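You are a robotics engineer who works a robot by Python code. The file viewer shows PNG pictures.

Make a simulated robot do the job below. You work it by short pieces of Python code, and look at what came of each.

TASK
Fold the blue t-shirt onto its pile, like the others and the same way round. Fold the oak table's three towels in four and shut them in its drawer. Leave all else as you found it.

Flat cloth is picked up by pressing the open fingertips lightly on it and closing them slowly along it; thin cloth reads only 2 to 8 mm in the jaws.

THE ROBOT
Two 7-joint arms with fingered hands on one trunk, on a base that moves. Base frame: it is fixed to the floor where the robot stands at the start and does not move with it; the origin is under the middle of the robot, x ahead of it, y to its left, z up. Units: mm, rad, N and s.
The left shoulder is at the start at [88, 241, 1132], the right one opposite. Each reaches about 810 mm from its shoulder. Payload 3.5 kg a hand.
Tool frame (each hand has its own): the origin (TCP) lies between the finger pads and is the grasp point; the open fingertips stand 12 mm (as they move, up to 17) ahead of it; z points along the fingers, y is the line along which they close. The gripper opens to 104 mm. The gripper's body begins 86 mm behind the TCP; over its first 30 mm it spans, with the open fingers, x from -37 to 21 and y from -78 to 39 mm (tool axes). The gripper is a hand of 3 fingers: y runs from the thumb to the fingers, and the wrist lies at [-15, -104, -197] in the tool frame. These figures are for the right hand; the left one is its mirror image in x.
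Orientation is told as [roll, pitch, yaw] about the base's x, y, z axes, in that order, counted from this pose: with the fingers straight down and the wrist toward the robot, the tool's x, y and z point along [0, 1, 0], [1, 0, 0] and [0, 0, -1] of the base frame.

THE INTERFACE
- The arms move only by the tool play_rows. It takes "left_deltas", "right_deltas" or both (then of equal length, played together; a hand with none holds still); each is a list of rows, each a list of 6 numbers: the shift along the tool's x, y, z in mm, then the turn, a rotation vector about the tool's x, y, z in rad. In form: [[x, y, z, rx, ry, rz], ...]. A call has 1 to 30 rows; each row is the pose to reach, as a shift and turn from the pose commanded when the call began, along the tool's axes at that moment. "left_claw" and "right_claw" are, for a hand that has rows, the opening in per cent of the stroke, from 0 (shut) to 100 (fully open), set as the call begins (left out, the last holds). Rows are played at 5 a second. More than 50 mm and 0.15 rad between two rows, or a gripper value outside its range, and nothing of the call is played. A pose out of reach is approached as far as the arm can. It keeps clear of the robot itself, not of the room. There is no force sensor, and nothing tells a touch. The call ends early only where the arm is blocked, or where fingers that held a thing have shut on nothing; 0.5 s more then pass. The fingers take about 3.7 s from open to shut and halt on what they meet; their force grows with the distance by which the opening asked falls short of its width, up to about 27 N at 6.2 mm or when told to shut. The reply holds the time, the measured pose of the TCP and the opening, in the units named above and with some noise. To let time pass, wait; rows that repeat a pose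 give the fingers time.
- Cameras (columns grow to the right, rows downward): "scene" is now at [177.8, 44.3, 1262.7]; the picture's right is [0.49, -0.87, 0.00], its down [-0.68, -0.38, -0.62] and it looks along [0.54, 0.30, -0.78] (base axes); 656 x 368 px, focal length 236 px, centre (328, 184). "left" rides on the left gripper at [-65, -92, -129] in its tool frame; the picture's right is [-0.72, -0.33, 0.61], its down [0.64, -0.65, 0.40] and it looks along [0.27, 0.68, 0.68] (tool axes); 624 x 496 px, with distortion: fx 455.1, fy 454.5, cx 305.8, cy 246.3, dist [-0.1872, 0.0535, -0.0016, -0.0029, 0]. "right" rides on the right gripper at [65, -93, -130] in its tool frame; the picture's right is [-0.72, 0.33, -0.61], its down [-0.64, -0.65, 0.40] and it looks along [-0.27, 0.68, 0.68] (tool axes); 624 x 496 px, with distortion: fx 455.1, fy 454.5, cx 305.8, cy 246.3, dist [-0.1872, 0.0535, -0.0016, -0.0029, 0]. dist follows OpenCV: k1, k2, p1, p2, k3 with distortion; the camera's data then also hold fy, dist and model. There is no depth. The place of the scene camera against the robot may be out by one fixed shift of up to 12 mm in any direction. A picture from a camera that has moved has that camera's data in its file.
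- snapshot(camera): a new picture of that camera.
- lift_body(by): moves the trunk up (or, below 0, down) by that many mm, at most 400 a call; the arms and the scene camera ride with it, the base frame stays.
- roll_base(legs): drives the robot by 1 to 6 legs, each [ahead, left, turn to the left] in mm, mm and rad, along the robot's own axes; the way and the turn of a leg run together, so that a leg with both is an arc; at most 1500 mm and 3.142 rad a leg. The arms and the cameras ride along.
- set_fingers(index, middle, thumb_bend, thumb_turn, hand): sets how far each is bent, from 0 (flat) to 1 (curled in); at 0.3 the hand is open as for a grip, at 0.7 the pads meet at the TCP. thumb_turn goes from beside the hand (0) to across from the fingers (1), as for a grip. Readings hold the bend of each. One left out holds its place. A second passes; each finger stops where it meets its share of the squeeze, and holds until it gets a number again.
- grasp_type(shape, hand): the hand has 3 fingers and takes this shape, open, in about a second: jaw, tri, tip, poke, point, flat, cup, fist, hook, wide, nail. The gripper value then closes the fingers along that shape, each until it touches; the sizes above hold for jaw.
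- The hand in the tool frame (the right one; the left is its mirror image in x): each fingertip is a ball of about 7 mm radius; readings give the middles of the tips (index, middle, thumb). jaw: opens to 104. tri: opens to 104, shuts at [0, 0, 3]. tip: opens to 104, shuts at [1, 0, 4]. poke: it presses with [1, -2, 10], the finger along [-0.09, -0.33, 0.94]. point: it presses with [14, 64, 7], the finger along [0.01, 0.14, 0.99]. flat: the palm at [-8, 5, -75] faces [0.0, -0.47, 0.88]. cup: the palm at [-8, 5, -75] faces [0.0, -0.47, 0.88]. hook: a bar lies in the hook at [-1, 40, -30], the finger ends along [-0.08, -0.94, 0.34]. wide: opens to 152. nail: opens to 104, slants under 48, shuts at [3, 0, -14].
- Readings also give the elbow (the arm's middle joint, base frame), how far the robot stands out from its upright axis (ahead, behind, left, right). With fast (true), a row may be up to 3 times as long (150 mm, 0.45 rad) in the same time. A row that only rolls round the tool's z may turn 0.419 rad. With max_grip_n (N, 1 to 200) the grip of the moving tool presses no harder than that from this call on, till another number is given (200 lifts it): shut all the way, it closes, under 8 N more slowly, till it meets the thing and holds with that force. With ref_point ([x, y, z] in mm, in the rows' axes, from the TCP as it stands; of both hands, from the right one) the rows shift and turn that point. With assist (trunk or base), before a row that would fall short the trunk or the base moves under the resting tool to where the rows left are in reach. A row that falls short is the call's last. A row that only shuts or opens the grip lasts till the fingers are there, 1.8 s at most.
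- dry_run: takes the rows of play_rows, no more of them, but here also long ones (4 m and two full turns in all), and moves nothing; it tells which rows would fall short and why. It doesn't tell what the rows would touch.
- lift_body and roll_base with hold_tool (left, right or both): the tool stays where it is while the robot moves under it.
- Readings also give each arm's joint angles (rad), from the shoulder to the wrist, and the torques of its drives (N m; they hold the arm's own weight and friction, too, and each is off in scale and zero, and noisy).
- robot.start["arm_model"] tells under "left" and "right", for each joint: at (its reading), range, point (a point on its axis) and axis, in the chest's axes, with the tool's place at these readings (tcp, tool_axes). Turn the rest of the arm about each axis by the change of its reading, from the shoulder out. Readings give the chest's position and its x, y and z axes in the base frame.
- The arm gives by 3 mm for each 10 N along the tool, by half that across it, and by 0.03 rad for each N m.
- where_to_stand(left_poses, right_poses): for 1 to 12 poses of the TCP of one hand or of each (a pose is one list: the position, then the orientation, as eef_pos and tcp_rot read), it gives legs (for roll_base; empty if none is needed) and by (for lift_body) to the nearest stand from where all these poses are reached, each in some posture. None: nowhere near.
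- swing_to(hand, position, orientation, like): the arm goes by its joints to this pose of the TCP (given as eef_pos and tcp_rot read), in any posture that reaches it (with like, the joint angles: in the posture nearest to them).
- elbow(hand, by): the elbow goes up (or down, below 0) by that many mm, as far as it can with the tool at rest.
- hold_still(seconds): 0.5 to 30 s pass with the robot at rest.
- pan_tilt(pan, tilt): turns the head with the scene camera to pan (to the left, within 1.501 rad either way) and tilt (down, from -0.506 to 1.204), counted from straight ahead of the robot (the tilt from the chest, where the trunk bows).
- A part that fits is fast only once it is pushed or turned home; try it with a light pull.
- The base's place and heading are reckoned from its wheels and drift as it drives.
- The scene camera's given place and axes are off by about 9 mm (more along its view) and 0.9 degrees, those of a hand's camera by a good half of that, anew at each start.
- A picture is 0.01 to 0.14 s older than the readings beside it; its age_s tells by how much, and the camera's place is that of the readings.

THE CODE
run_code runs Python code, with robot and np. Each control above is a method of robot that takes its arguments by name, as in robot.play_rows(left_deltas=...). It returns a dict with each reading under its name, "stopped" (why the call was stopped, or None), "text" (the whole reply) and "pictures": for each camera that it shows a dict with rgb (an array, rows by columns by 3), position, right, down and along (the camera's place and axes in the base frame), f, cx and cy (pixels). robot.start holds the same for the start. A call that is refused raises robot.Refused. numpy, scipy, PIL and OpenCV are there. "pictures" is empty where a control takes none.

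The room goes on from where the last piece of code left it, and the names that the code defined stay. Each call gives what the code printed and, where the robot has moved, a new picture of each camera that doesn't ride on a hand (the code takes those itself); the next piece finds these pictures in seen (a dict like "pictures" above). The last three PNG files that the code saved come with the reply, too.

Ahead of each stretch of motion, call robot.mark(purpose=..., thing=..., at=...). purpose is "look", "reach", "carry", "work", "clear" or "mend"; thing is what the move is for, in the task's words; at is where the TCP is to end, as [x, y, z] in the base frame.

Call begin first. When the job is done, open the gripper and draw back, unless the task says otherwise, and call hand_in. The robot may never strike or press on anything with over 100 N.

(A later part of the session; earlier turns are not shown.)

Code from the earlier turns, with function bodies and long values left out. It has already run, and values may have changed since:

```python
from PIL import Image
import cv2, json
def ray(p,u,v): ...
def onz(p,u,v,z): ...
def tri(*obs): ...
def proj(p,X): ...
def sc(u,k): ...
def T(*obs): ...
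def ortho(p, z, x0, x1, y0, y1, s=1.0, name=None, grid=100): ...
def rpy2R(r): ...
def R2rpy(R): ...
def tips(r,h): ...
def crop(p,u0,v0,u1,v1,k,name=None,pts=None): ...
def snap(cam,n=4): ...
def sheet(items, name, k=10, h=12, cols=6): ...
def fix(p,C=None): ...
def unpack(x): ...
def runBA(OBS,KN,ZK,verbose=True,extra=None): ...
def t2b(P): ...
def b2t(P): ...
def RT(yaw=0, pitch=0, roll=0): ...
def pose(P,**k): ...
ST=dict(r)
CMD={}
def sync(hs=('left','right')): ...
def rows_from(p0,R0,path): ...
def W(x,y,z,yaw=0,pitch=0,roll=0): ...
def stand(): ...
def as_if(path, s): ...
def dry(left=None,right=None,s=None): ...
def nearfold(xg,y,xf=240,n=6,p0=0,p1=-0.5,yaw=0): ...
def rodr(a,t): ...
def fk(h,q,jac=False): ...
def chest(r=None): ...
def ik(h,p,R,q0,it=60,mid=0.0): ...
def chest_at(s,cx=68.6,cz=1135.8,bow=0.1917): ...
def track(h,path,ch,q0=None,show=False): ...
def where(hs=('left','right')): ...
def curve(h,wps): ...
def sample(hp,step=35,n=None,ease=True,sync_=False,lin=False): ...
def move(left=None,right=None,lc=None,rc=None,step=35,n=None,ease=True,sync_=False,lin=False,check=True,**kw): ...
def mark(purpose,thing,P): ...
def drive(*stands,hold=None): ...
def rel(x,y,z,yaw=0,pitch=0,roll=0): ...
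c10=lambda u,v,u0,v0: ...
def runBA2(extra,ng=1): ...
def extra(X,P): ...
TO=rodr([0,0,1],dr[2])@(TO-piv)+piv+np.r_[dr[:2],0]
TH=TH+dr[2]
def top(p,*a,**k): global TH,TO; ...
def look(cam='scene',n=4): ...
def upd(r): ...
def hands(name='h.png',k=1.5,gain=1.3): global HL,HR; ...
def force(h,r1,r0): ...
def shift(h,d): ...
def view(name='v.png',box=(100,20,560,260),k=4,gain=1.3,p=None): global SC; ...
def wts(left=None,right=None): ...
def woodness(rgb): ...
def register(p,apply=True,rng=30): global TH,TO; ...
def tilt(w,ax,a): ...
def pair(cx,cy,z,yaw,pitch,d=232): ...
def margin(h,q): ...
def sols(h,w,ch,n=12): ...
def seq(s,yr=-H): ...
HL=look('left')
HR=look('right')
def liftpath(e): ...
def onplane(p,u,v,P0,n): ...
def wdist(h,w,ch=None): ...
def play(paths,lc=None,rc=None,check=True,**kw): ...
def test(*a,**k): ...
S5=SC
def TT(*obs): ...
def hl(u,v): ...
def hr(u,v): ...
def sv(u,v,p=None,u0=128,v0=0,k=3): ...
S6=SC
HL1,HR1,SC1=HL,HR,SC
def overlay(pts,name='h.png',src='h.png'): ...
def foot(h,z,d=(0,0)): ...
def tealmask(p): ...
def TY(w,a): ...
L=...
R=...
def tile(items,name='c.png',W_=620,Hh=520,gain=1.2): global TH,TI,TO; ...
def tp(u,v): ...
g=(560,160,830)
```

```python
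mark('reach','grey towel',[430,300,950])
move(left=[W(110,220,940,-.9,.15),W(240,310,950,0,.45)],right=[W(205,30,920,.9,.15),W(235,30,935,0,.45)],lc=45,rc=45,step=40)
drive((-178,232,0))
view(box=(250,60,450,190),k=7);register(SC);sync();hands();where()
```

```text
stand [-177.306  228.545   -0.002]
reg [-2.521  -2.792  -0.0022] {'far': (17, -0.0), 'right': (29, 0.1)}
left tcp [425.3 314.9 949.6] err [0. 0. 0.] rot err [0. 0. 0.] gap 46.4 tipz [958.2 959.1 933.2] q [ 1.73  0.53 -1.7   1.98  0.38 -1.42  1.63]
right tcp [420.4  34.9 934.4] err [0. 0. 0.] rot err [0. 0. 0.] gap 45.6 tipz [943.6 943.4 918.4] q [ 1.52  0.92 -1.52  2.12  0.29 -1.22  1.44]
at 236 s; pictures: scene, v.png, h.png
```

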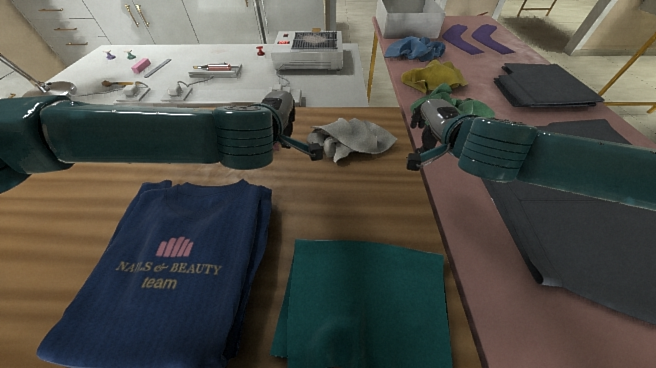

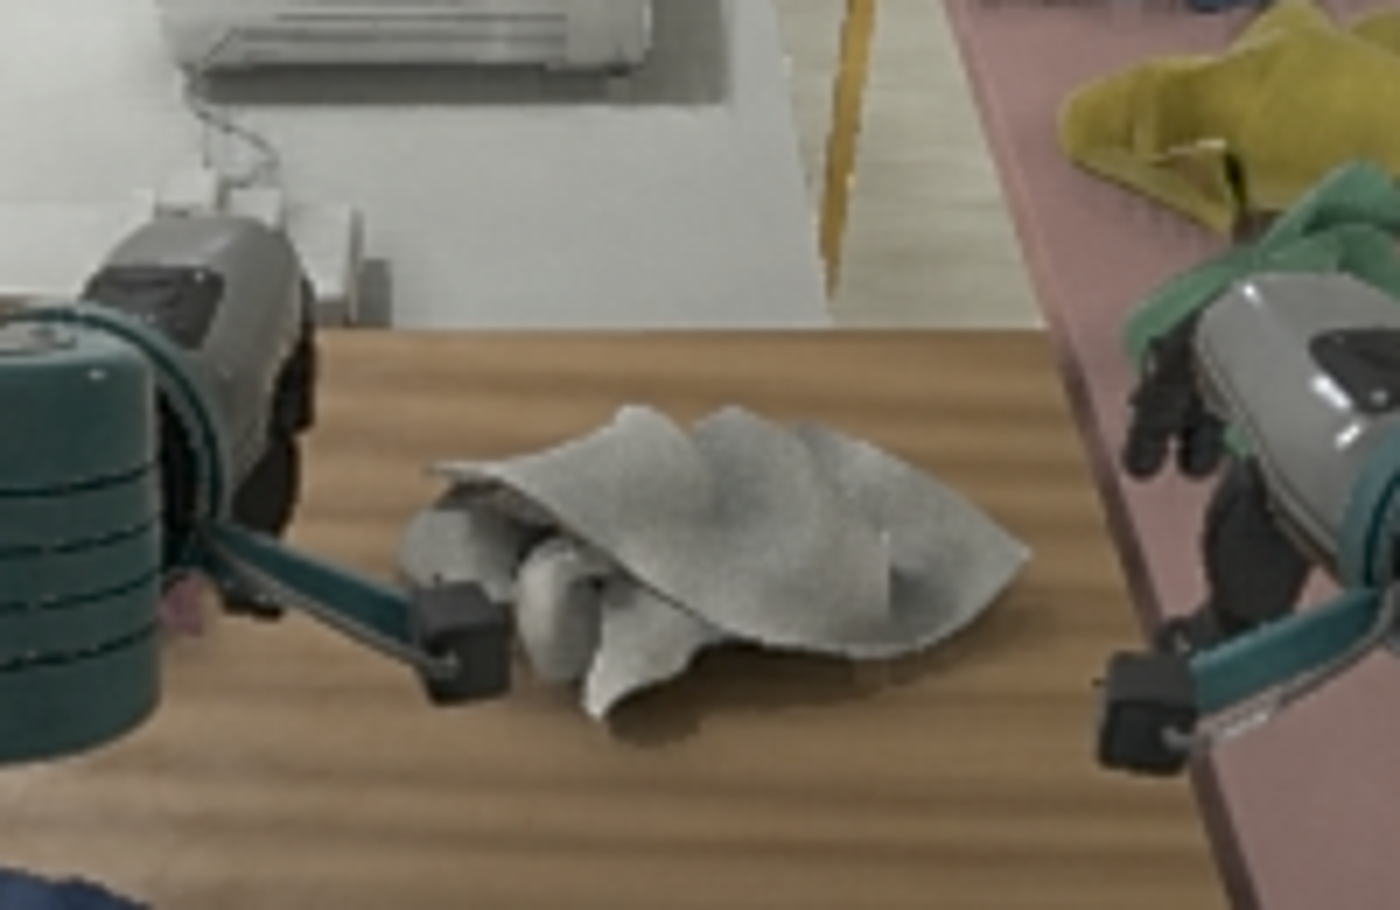

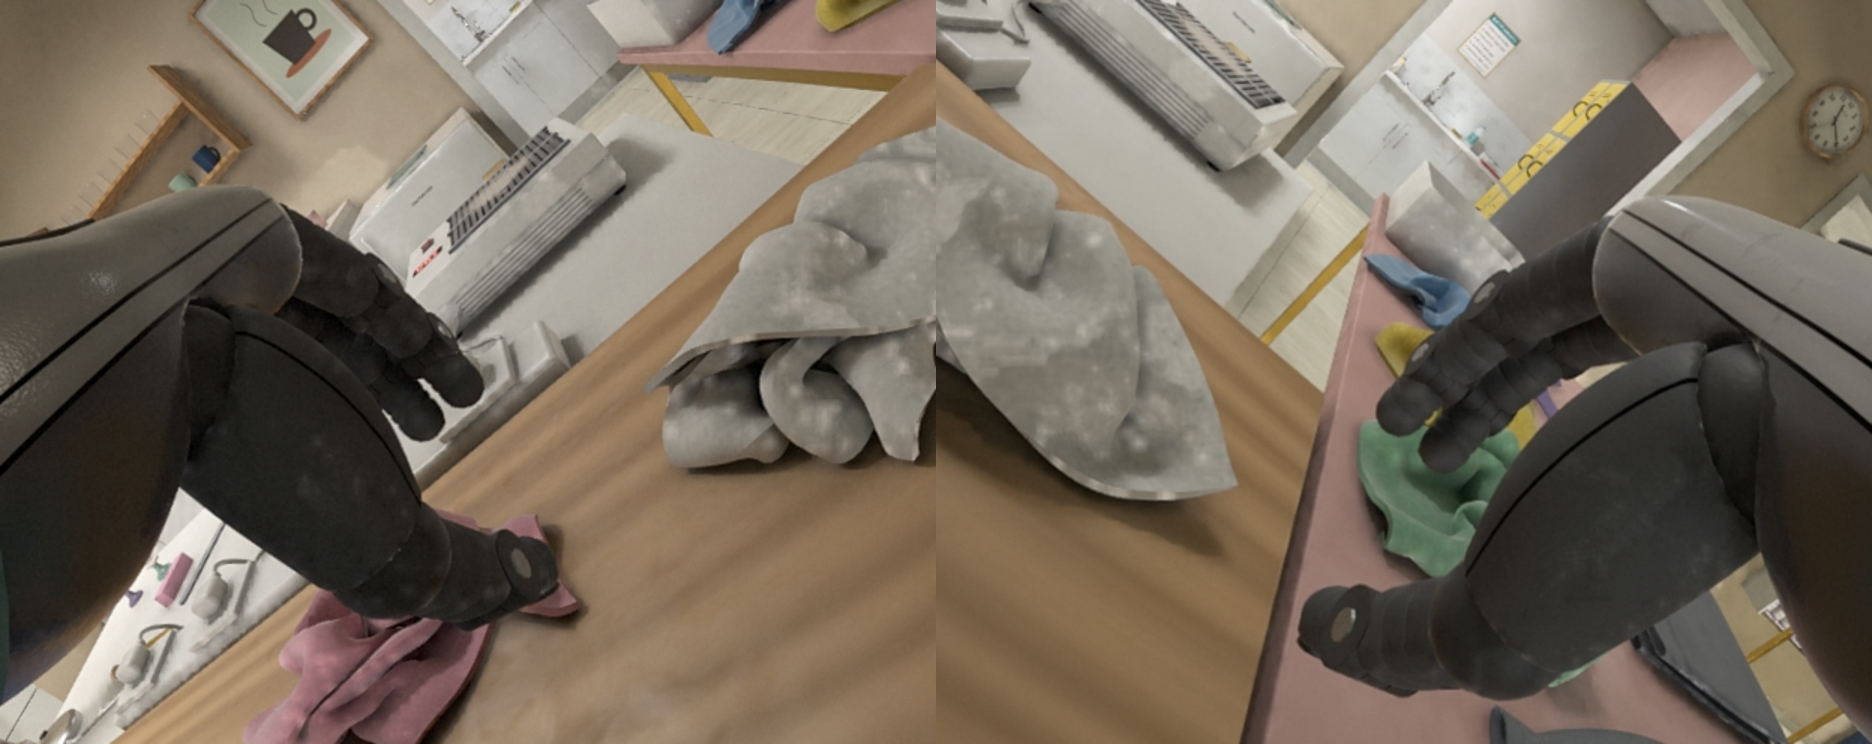

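```python
HL2,HR2,SC2=HL,HR,SC
s7=lambda u,v: sv(u,v,SC,250,60,7)
print('R corner',TT(hr(1237,486),s7(1031,553)))
print('L corner',TT(hl(646,389),s7(428,468)))
print('tip2',TT(hl(915,460),s7(598,720)))
tile([(HL,(575,255,835),70),(SC,(575,255,835),70),(S5,(575,255,835),70)],Hh=620)
I=Image.fromarray(HL['rgb']).crop((410,160,580,330)).resize((1190,1190),Image.LANCZOS);I.save('t.png')
```

```text
R corner (array([550.5,  32.5, 821.7]), [0.8, 0.8])
L corner (array([576.2, 282.1, 845.2]), [0.2, 0.2])
tip2 (array([466.2, 212.3, 809.2]), [0.0, 0.0])
at 236 s; pictures: c.png, t.png
```

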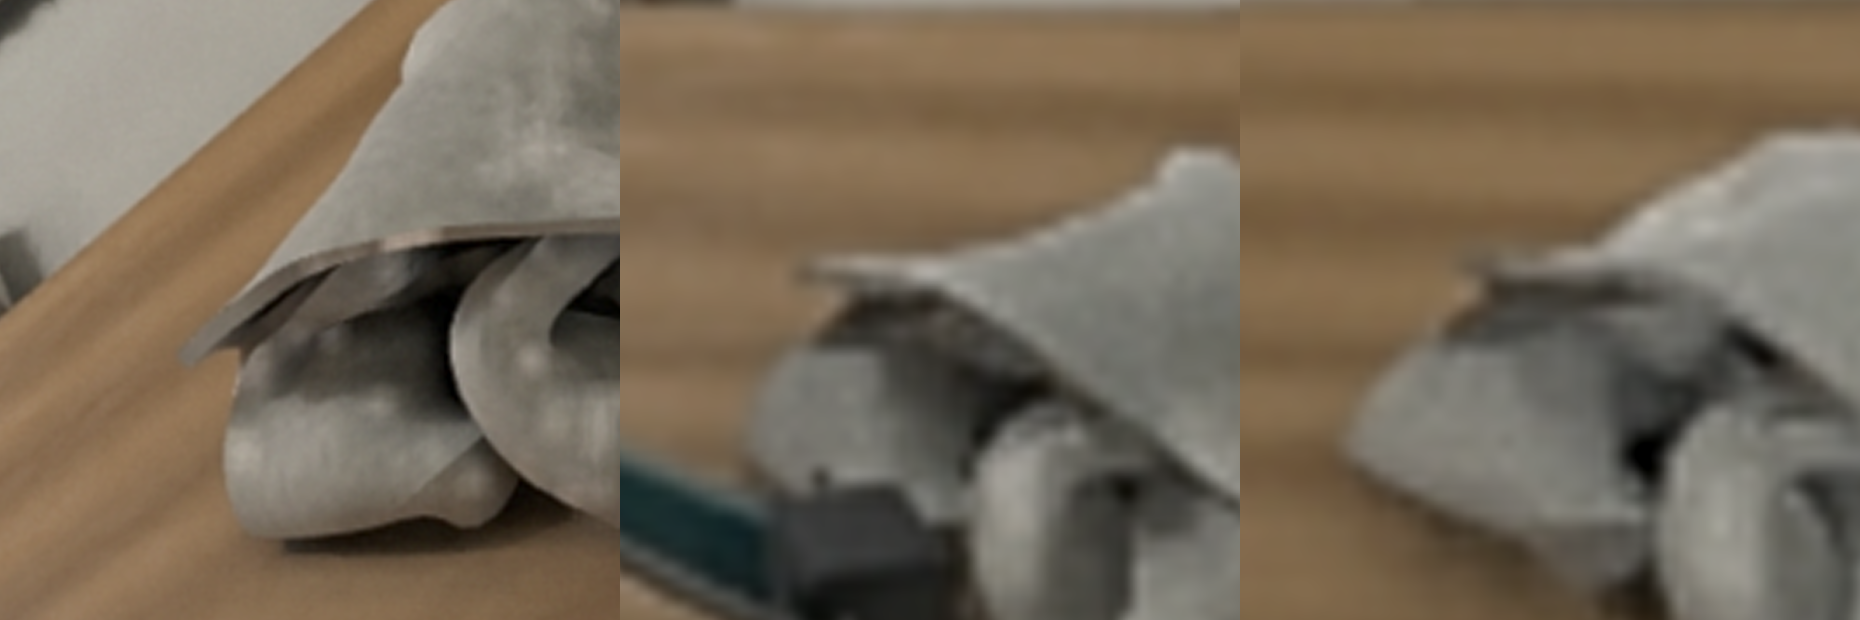

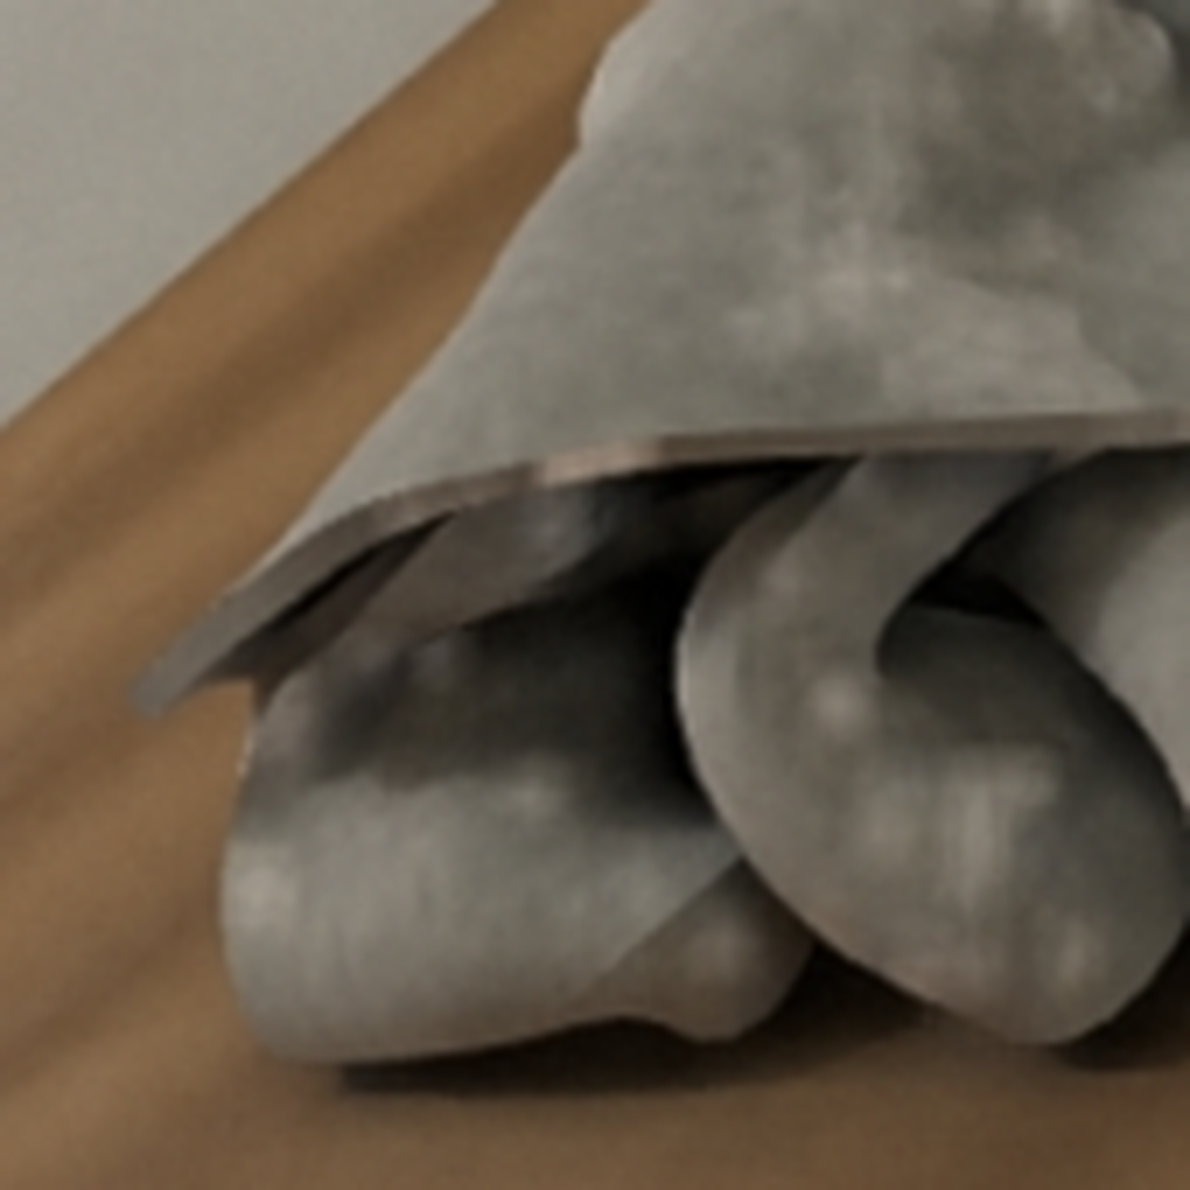

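```python
def trace(ptsA,polyB):
    out=[]
    pB=polyB[0][0];Q=np.array([(u,v) for _,u,v in polyB]);t=np.linspace(0,len(Q)-1,120);Qi=np.c_[np.interp(t,range(len(Q)),Q[:,0]),np.interp(t,range(len(Q)),Q[:,1])]
    fB=fix(pB)
    for (p,u,v) in ptsA:
        fA=fix(p);best=None
        for q in Qi:
            x,e=tri((fA,u,v),(fB,q[0],q[1]));xt=b2t(x)
            if 795<xt[2]<900 and (best is None or sum(e)<best[0]):best=(sum(e),xt)
        out.append(best[1].round(1) if best else None);print(None if best is None else (best[1].round(),round(best[0],1)))
    return out
pol=[s7(*q) for q in [(1031,553),(985,605),(940,640),(900,655),(850,657),(780,643),(720,630),(660,592),(600,545),(540,502),(490,475),(460,470),(428,468)]]
print('right');trace([hr(*q) for q in [(1210,491),(1180,495),(1130,494),(1080,478),(1040,450),(980,395)]],pol[:8])
print('right side edge');trace([hr(*q) for q in [(1228,445),(1215,400),(1190,345)]],[s7(*q) for q in [(1031,553),(980,512),(930,478),(870,445),(810,425)]])
t7=lambda u,v:(HL,410+sc(u,7),160+sc(v,7))
print('left');trace([t7(*q) for q in [(230,615),(340,535),(450,488),(650,450),(900,435),(1180,425)]],pol[6:])
print(b2t(fix(HL)['position']),b2t(fix(HR)['position']))
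```

```text
right
(array([543.,  41., 816.]), 0.0)
(array([528.,  53., 816.]), 0.4)
(array([508.,  71., 816.]), 0.0)
(array([485.,  92., 828.]), 0.0)
(array([451., 107., 858.]), 0.0)
(array([408., 122., 899.]), 0.0)
right side edge
(array([503.,  58., 868.]), 0.0)
(array([516.,  71., 872.]), 0.0)
(array([560.,  91., 860.]), 0.0)
left
(array([562., 268., 855.]), 0.0)
(array([551., 255., 860.]), 0.4)
(array([533., 243., 867.]), 0.4)
(array([524., 228., 863.]), 0.6)
(array([521., 210., 848.]), 0.2)
(array([516., 189., 832.]), 0.6)
[ 272.5885  251.1311 1026.4478] [ 286.4323   98.1415 1006.9585]
at 236 s; pictures: none, as the robot has not moved
```

```python
def cur(p):
    f=dict(fix(p))
    if 'fr' in p:
        th,to=p['fr'];Rr=rodr([0,0,1],TH-th)
        f['position']=Rr@(np.array(f['position'])-to)+TO
        for k in('right','down','along'):f[k]=Rr@np.array(f[k])
    return f
def TT(*obs):
    x,e=tri(*[(cur(p),u,v) for p,u,v in obs]);return b2t(x).round(1),e
print('fr' in S5,'fr' in S6,'fr' in SC1,'fr' in HR1)
print(TT(hl(646,389),tp(1462,262)),TT(tp(798,270),tp(1462,262)),TT(hl(646,389),tp(798,270),tp(1462,262)))
def trace(ptsA,polyB):
    pB=polyB[0][0];Q=np.array([(u,v) for _,u,v in polyB]);t=np.linspace(0,len(Q)-1,120);Qi=np.c_[np.interp(t,range(len(Q)),Q[:,0]),np.interp(t,range(len(Q)),Q[:,1])]
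    fB=cur(pB)
    for (p,u,v) in ptsA:
        fA=cur(p);c=[]
        for q in Qi:
            x,e=tri((fA,u,v),(fB,q[0],q[1]));xt=b2t(x)
            if 795<xt[2]<900:c.append((sum(e),xt))
        c.sort(key=lambda a:a[0]);print((c[0][1].round(),round(c[0][0],1)) if c else None)
trace([t7(*q) for q in [(230,615),(340,535),(450,488),(650,450),(900,435),(1180,425)]],[tp(*q) for q in [(1462,262),(1520,272),(1600,268),(1680,292),(1760,340),(1859,420)]])
tile([(HR,(545,70,820),80),(SC,(545,70,820),80),(S5,(545,70,820),80),(S6,(545,70,820),80),(S6,(575,255,835),70),(HR1,(575,255,835),70)])
```

```text
True True True True
(array([566.9, 280.9, 850.8]), [0.1, 0.1]) (array([564. , 282.2, 853.6]), [0.4, 0.4]) (array([565.9, 281.5, 851.9]), [0.8, 1.0, 0.2])
(array([546., 267., 864.]), 0.0)
(array([561., 255., 854.]), 0.8)
(array([591., 242., 832.]), 0.4)
(array([550., 226., 846.]), 0.2)
(array([536., 207., 838.]), 0.2)
None
at 236 s; pictures: c.png
```

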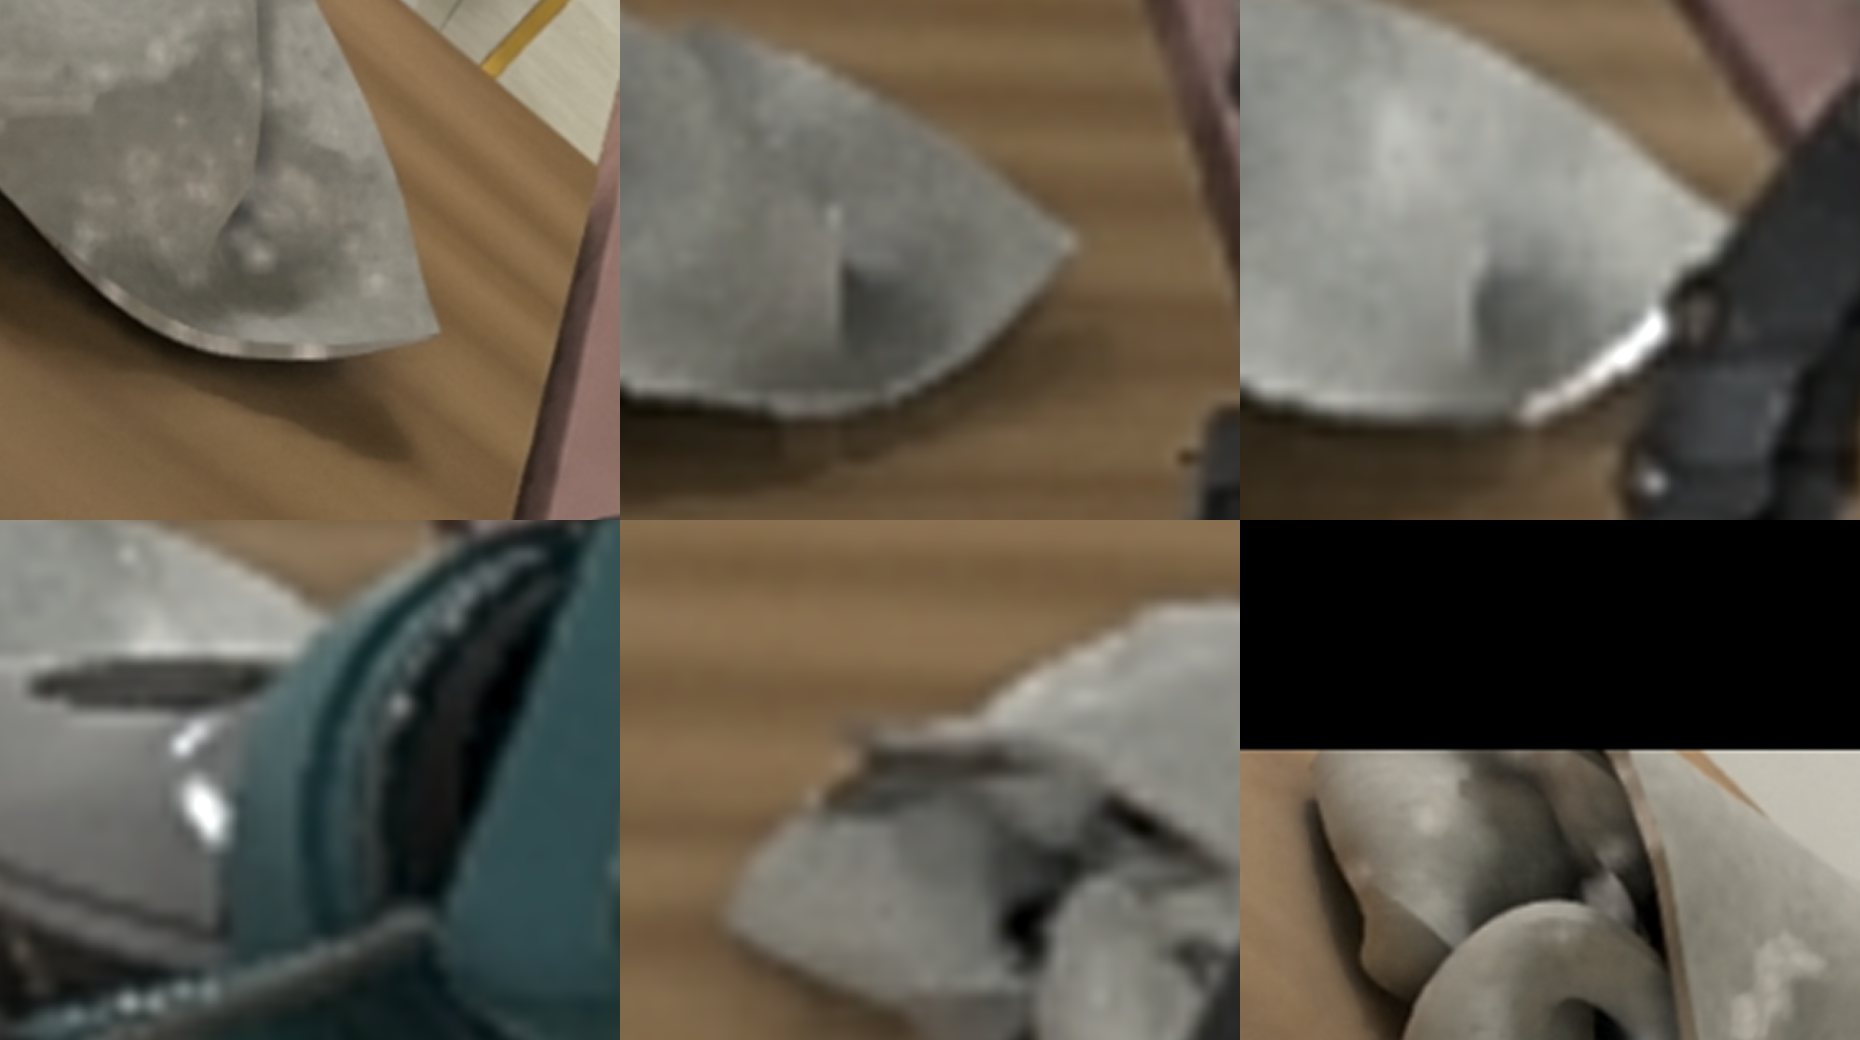

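```python
mark('reach','grey towel',[580,255,852])
L=[W(500,283,912,-.25,.62),W(551,266,873,-.35,.7)];R=[W(490,10,875,.65,.55),W(537,33,833,1.0,.6)]
print(test(left=L+[W(580,255,852,-.35,.7)],right=R+[W(559,67,825,1,.6)]))
move(left=L,right=R,lc=30,rc=35,step=30)
where();hands();view(box=(250,60,450,190),k=7)
print(b2t(tips(ST,'left')).round(),b2t(tips(ST,'right')).round())
```

```text
['right hand would fall short: row 12, 13, 14 (row 12: the arm is stretched; short by 5.0 mm and 0.0 rad; the last pose is in reach with the trunk moved by -100.0 mm; with assist the robot looks for a place from which the rows are in reach)'] {'left': [368, 373, 382, 394, 406, 420, 435, 452, 469, 487, 505, 521, 531, 534], 'right': [337, 343, 355, 373, 395, 419, 445, 474, 504, 536, 568, 587, 594, 596]}
False
left tcp [549.6 266.1 873.6] err [-1.4  0.1  0.6] rot err [-0.002 -0.002 -0.001] gap 30.4 tipz [884.6 885.2 856.9] q [ 1.47  0.37 -1.71  1.31 -0.24 -0.61  1.78]
right tcp [537.5  33.2 833.5] err [0.5 0.2 0.5] rot err [-0.002 -0.003 -0.   ] gap 36.7 tipz [844.4 844.4 816.5] q [ 1.51  0.4  -2.1   0.41  0.42  0.97  1.23]
[[566. 253. 885.]
 [571. 270. 885.]
 [535. 271. 857.]] [[545.  55. 844.]
 [559.  47. 844.]
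 [527.  17. 817.]]
at 240 s; pictures: scene, h.png, v.png
```

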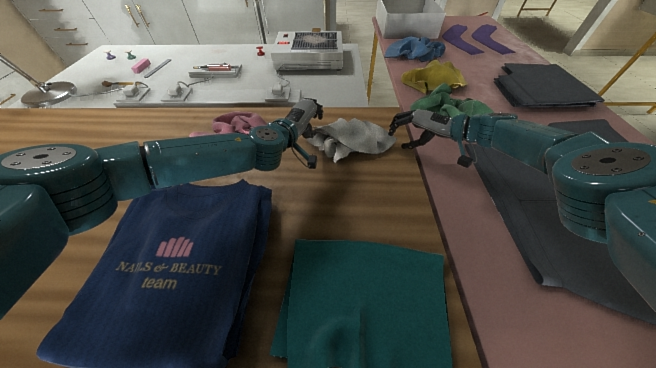

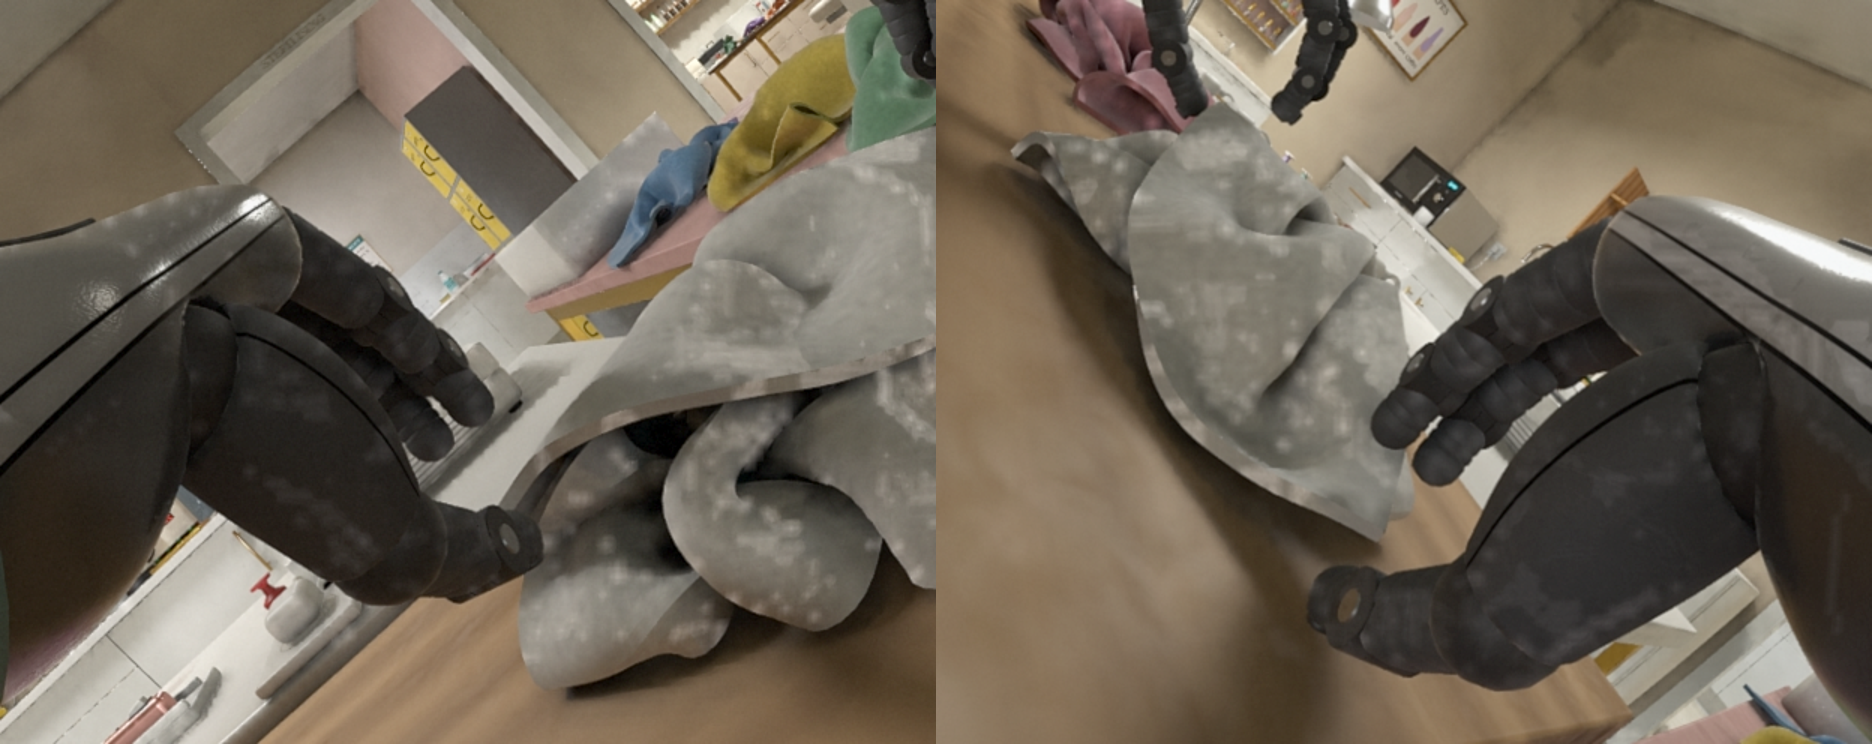

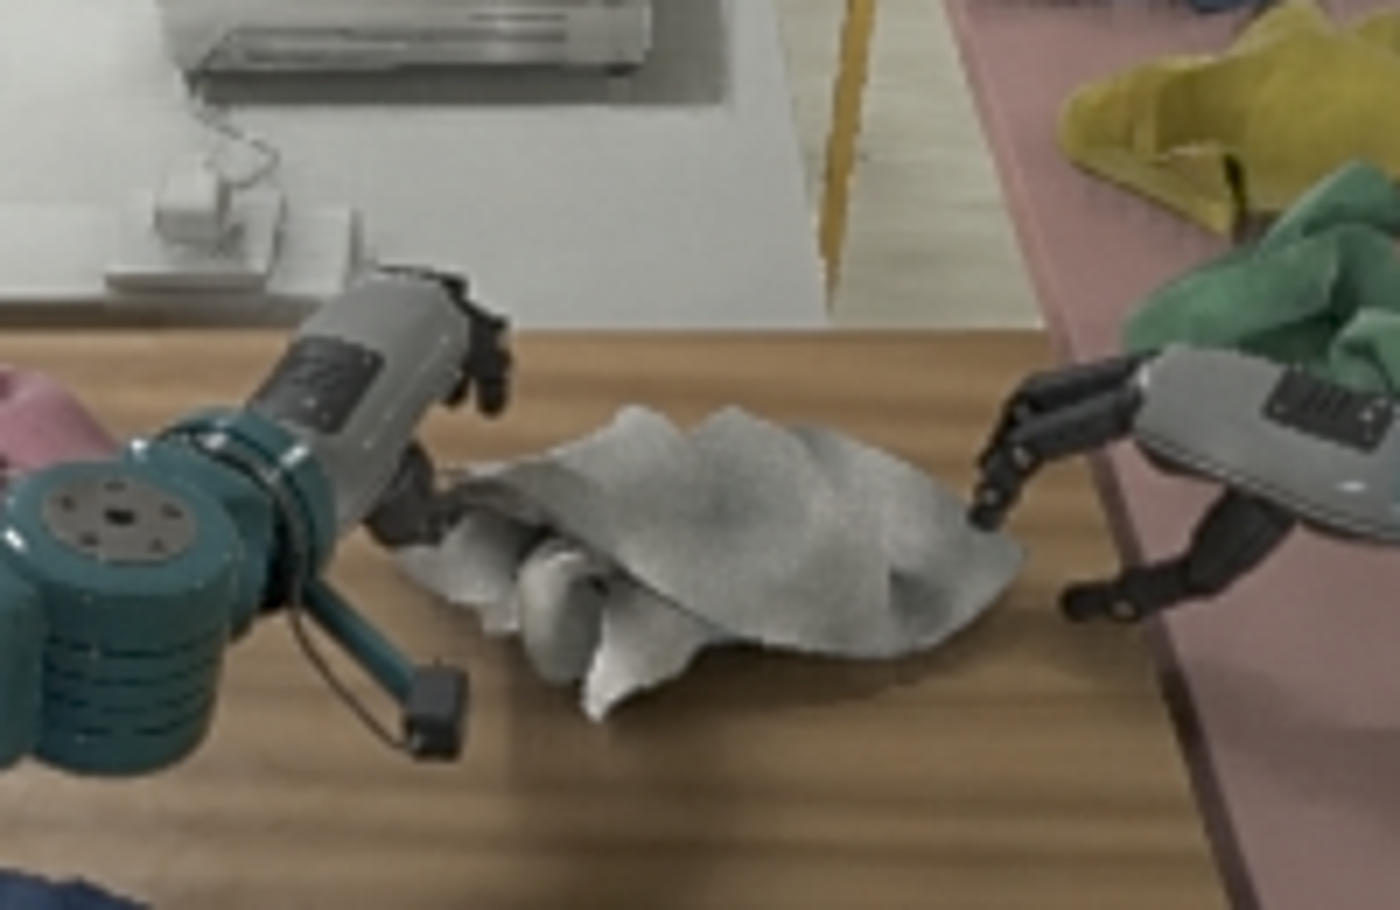

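```python
h2=lambda u,v:(HR2,sc(u-936,1.5),sc(v,1.5));l2=lambda u,v:(HL2,sc(u,1.5),sc(v,1.5))
print('R',TT(hr(1383,541),h2(1237,488)))
print('tip2',TT(hr(1012,155),l2(915,460)))
trace([hr(*q) for q in [(1340,519),(1300,499),(1250,472),(1200,438)]],[h2(*q) for q in [(1237,488),(1210,493),(1180,497),(1130,495),(1080,478),(1040,450)]])
print('left');trace([hl(*q) for q in [(512,490),(540,458),(580,436),(640,414),(720,396)]],[t7(*q) for q in [(140,705),(230,615),(340,535),(450,488),(650,450),(900,435),(1180,425)]])
print('label',TT(hl(612,423),t7(540,468)),TT(hl(697,400),t7(660,450)))
I=Image.fromarray(HL['rgb']).crop((280,220,480,420)).resize((1000,1000),Image.LANCZOS);I.save('t.png')
```

```text
R (array([547.9,  31.9, 823.6]), [0.4, 0.4])
tip2 (array([473.2, 211.2, 803.1]), [1.0, 1.0])
(array([539.,  40., 821.]), 0.0)
(array([532.,  47., 818.]), 0.2)
(array([524.,  59., 813.]), 0.2)
(array([516.,  72., 808.]), 0.2)
left
None
None
None
None
None
label (array([370.7, 264.7, 910.2]), [0.0, 0.0]) (array([370.7, 264.7, 910.2]), [0.0, 0.0])
at 240 s; pictures: t.png
```

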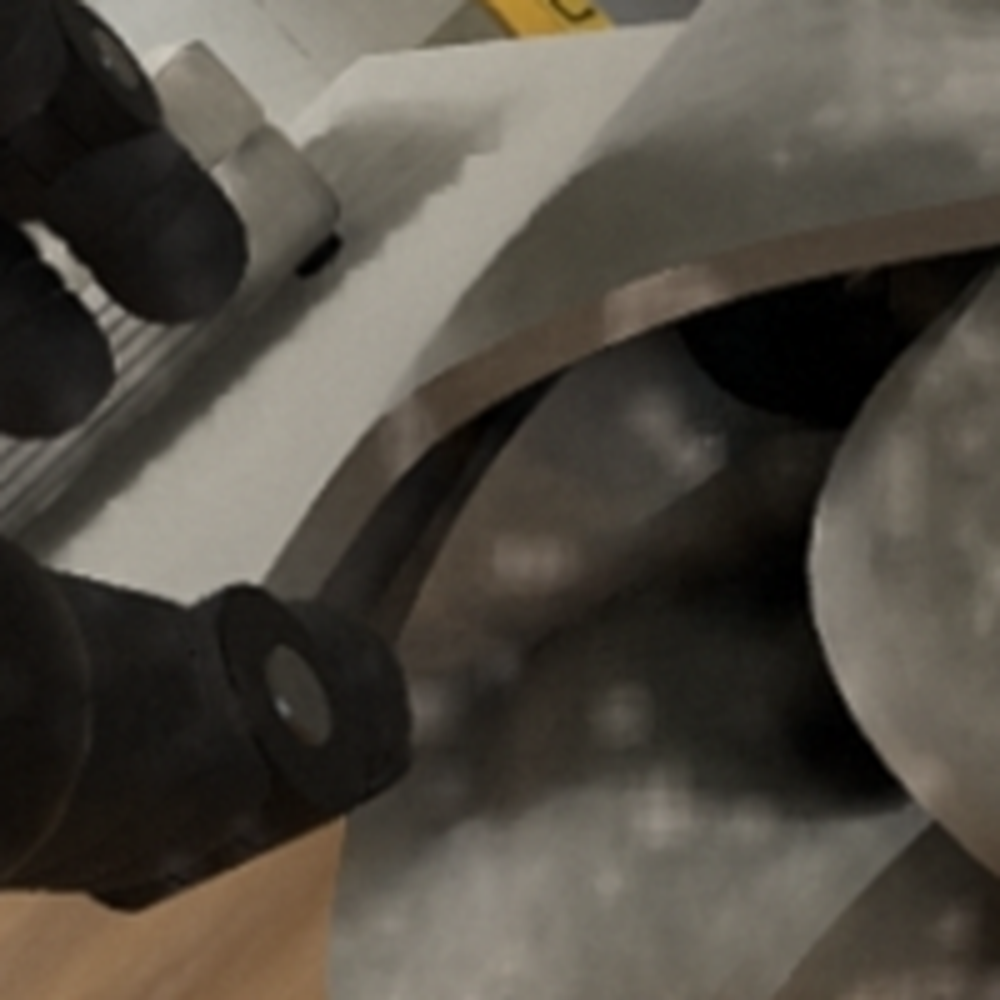

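```python
t7=lambda u,v:(HL2,410+sc(u,7),160+sc(v,7));t5=lambda u,v:(HL,280+sc(u,5),220+sc(v,5))
trace([t5(*q) for q in [(300,590),(400,440),(500,370),(615,315),(740,275),(990,222)]],[t7(*q) for q in [(140,705),(230,615),(340,535),(450,488),(650,450),(900,435),(1180,425)]])
print('label',TT(t5(610,318),t7(540,468)),TT(t5(740,275),t7(660,450)))
print('lower fold',TT(t5(560,375),t7(455,515)),TT(t5(680,420),t7(540,520)))
```

```text
(array([561., 265., 855.]), 0.2)
(array([545., 252., 863.]), 0.2)
(array([540., 243., 863.]), 0.4)
(array([532., 234., 862.]), 0.4)
(array([528., 226., 858.]), 0.4)
(array([520., 212., 851.]), 0.2)
label (array([534. , 235.4, 861.8]), [0.8, 0.8]) (array([528.6, 226.6, 858.7]), [0.3, 0.3])
lower fold (array([536.4, 242.5, 861.5]), [2.6, 2.6]) (array([544.9, 236.3, 849.3]), [2.6, 2.6])
at 240 s; pictures: none, as the robot has not moved
```

```python
move(left=[W(560.5,260.7,865,-.45,.7),W(575.5,251,858.5,-.5,.7)],right=[W(543,43,826,.8,.6),W(563,64,825,.75,.6)],n=6)
where();hands()
print(b2t(tips(ST,'left')).round(),b2t(tips(ST,'right')).round())
```

```text
left tcp [574.1 250.7 859.4] err [-1.4 -0.3  0.9] rot err [ 0.002 -0.003  0.001] gap 30.4 tipz [870.3 871.  842.7] q [ 1.41  0.28 -1.61  1.02 -0.43 -0.27  1.85]
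right tcp [563.2  63.6 825.9] err [ 0.2 -0.4  0.9] rot err [ 0.001 -0.002  0.002] gap 37.1 tipz [836.7 836.7 809. ] q [ 1.53  0.48 -1.97  0.78  0.52  0.46  1.1 ]
[[589. 236. 870.]
 [596. 252. 871.]
 [560. 258. 843.]] [[576.  83. 837.]
 [588.  71. 837.]
 [549.  51. 809.]]
at 242 s; pictures: scene, h.png
```

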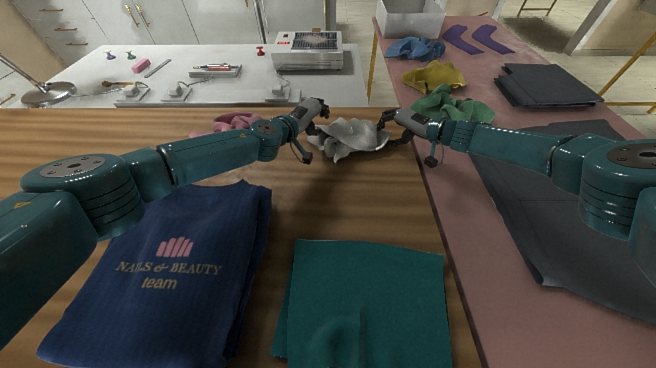

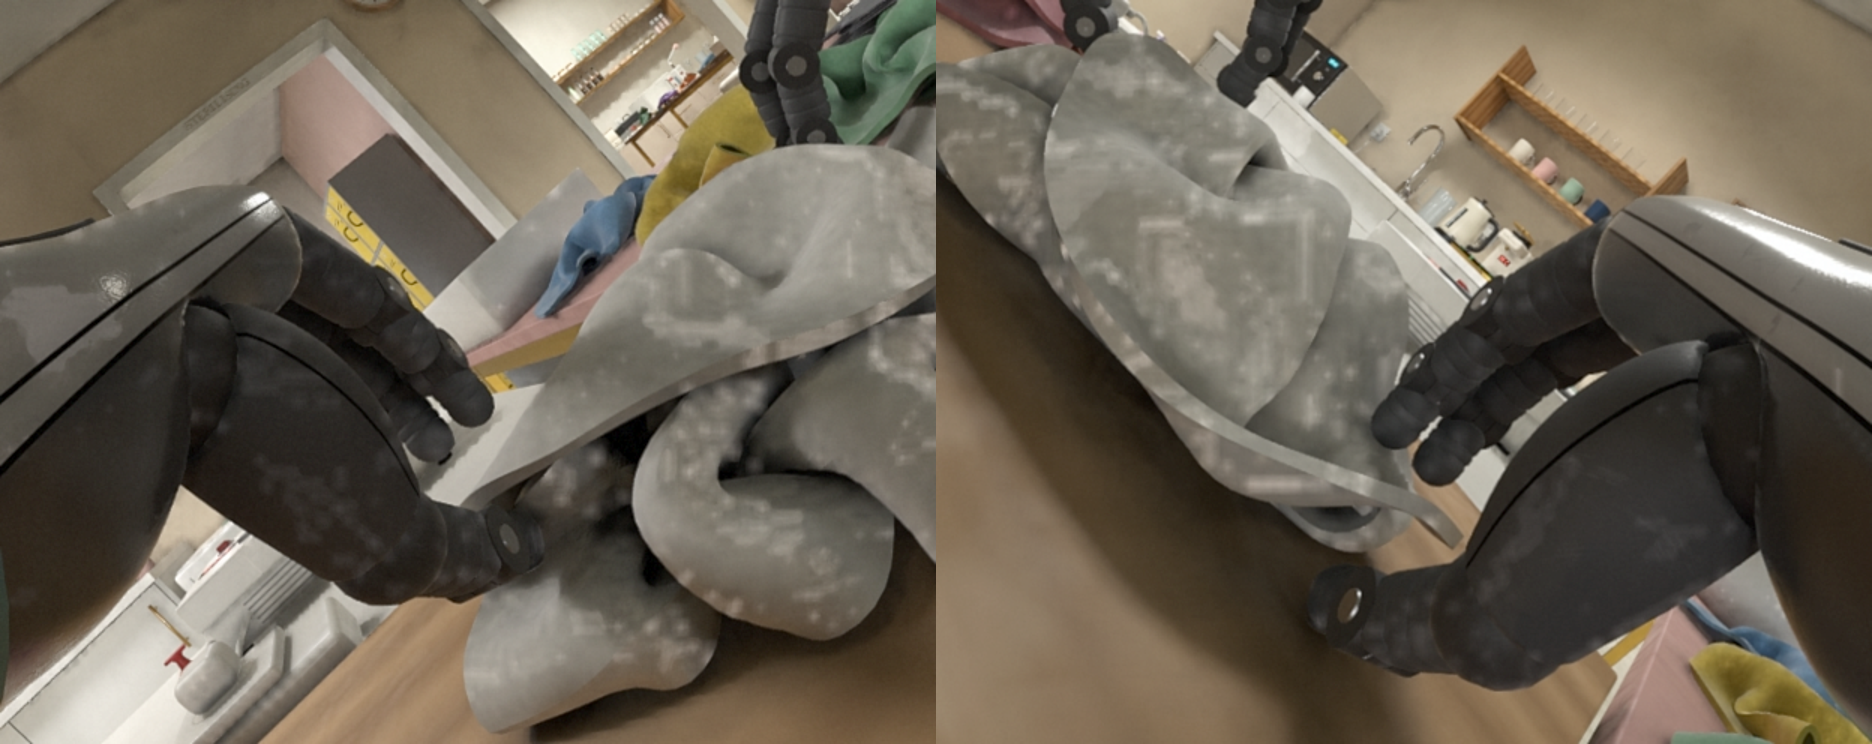

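```python
view(box=(290,90,430,180),k=10)
pts=np.vstack([b2t(CMD[h][0]+CMD[h][1]@np.array([[0,0,3],[0,0,-12],[15,0,3],[-15,0,3]]).T.T[:,:,None].squeeze(-1).T.T[0]) for h in('left','right')])
P=[]
for h in('left','right'):
    for d in ([0,0,3],[0,0,-12],[15,0,3],[-15,0,3]): P.append(b2t(CMD[h][0]+CMD[h][1]@np.array(d,float)))
overlay(P,'t.png')
```

```text
at 242 s; pictures: v.png, t.png
```

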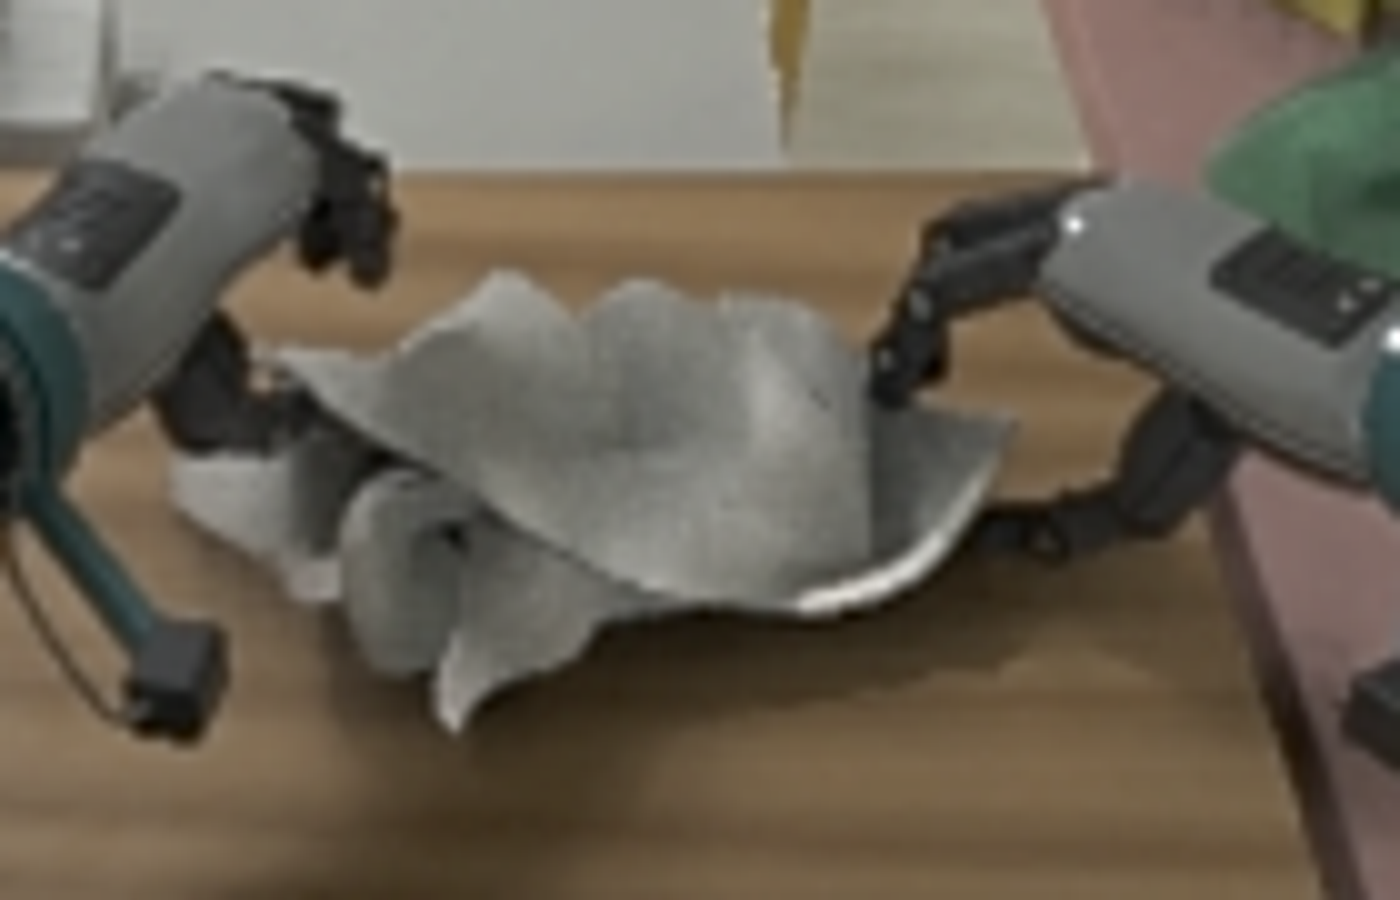

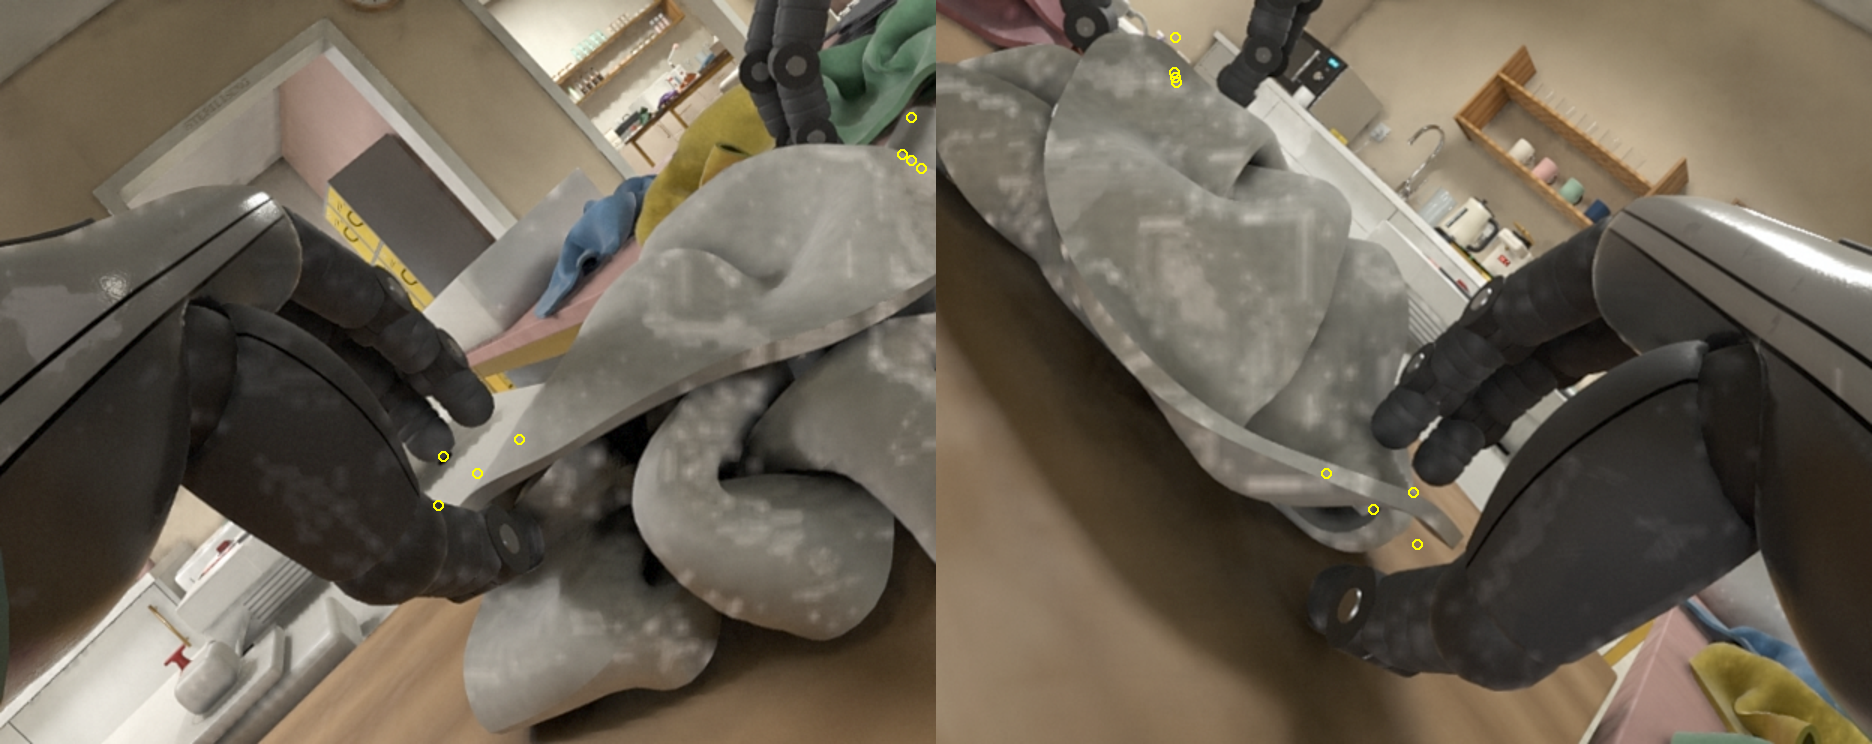

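```python
s10=lambda u,v: sv(u,v,SC,290,90,10)
def intool(h,x): return (CMD[h][1].T@(t2b(np.array(x,float))-CMD[h][0])).round(1)
c,e=TT(hr(1456,547),s10(1017,422));print(c,e,intool('right',c))
trace([hr(*q) for q in [(1400,500),(1340,474),(1280,450)]],[s10(*q) for q in [(1017,422),(985,490),(940,550),(880,590),(810,607),(700,605)]])
trace([hl(*q) for q in [(475,500),(520,473),(580,438)]],[s10(*q) for q in [(270,355),(310,390),(360,425),(420,460),(480,497)]])
print(intool('left',[556,263,857]))
```

```text
[571.9  47.  830. ] [0.8, 0.8] [-18.5  -1.4  -7. ]
(array([549.,  57., 834.]), 0.0)
(array([534.,  65., 833.]), 0.0)
(array([524.,  72., 830.]), 0.2)
(array([560., 258., 856.]), 0.0)
(array([548., 247., 856.]), 0.0)
(array([536., 234., 854.]), 0.2)
[  1.2 -18.5 -13.6]
at 242 s; pictures: none, as the robot has not moved
```

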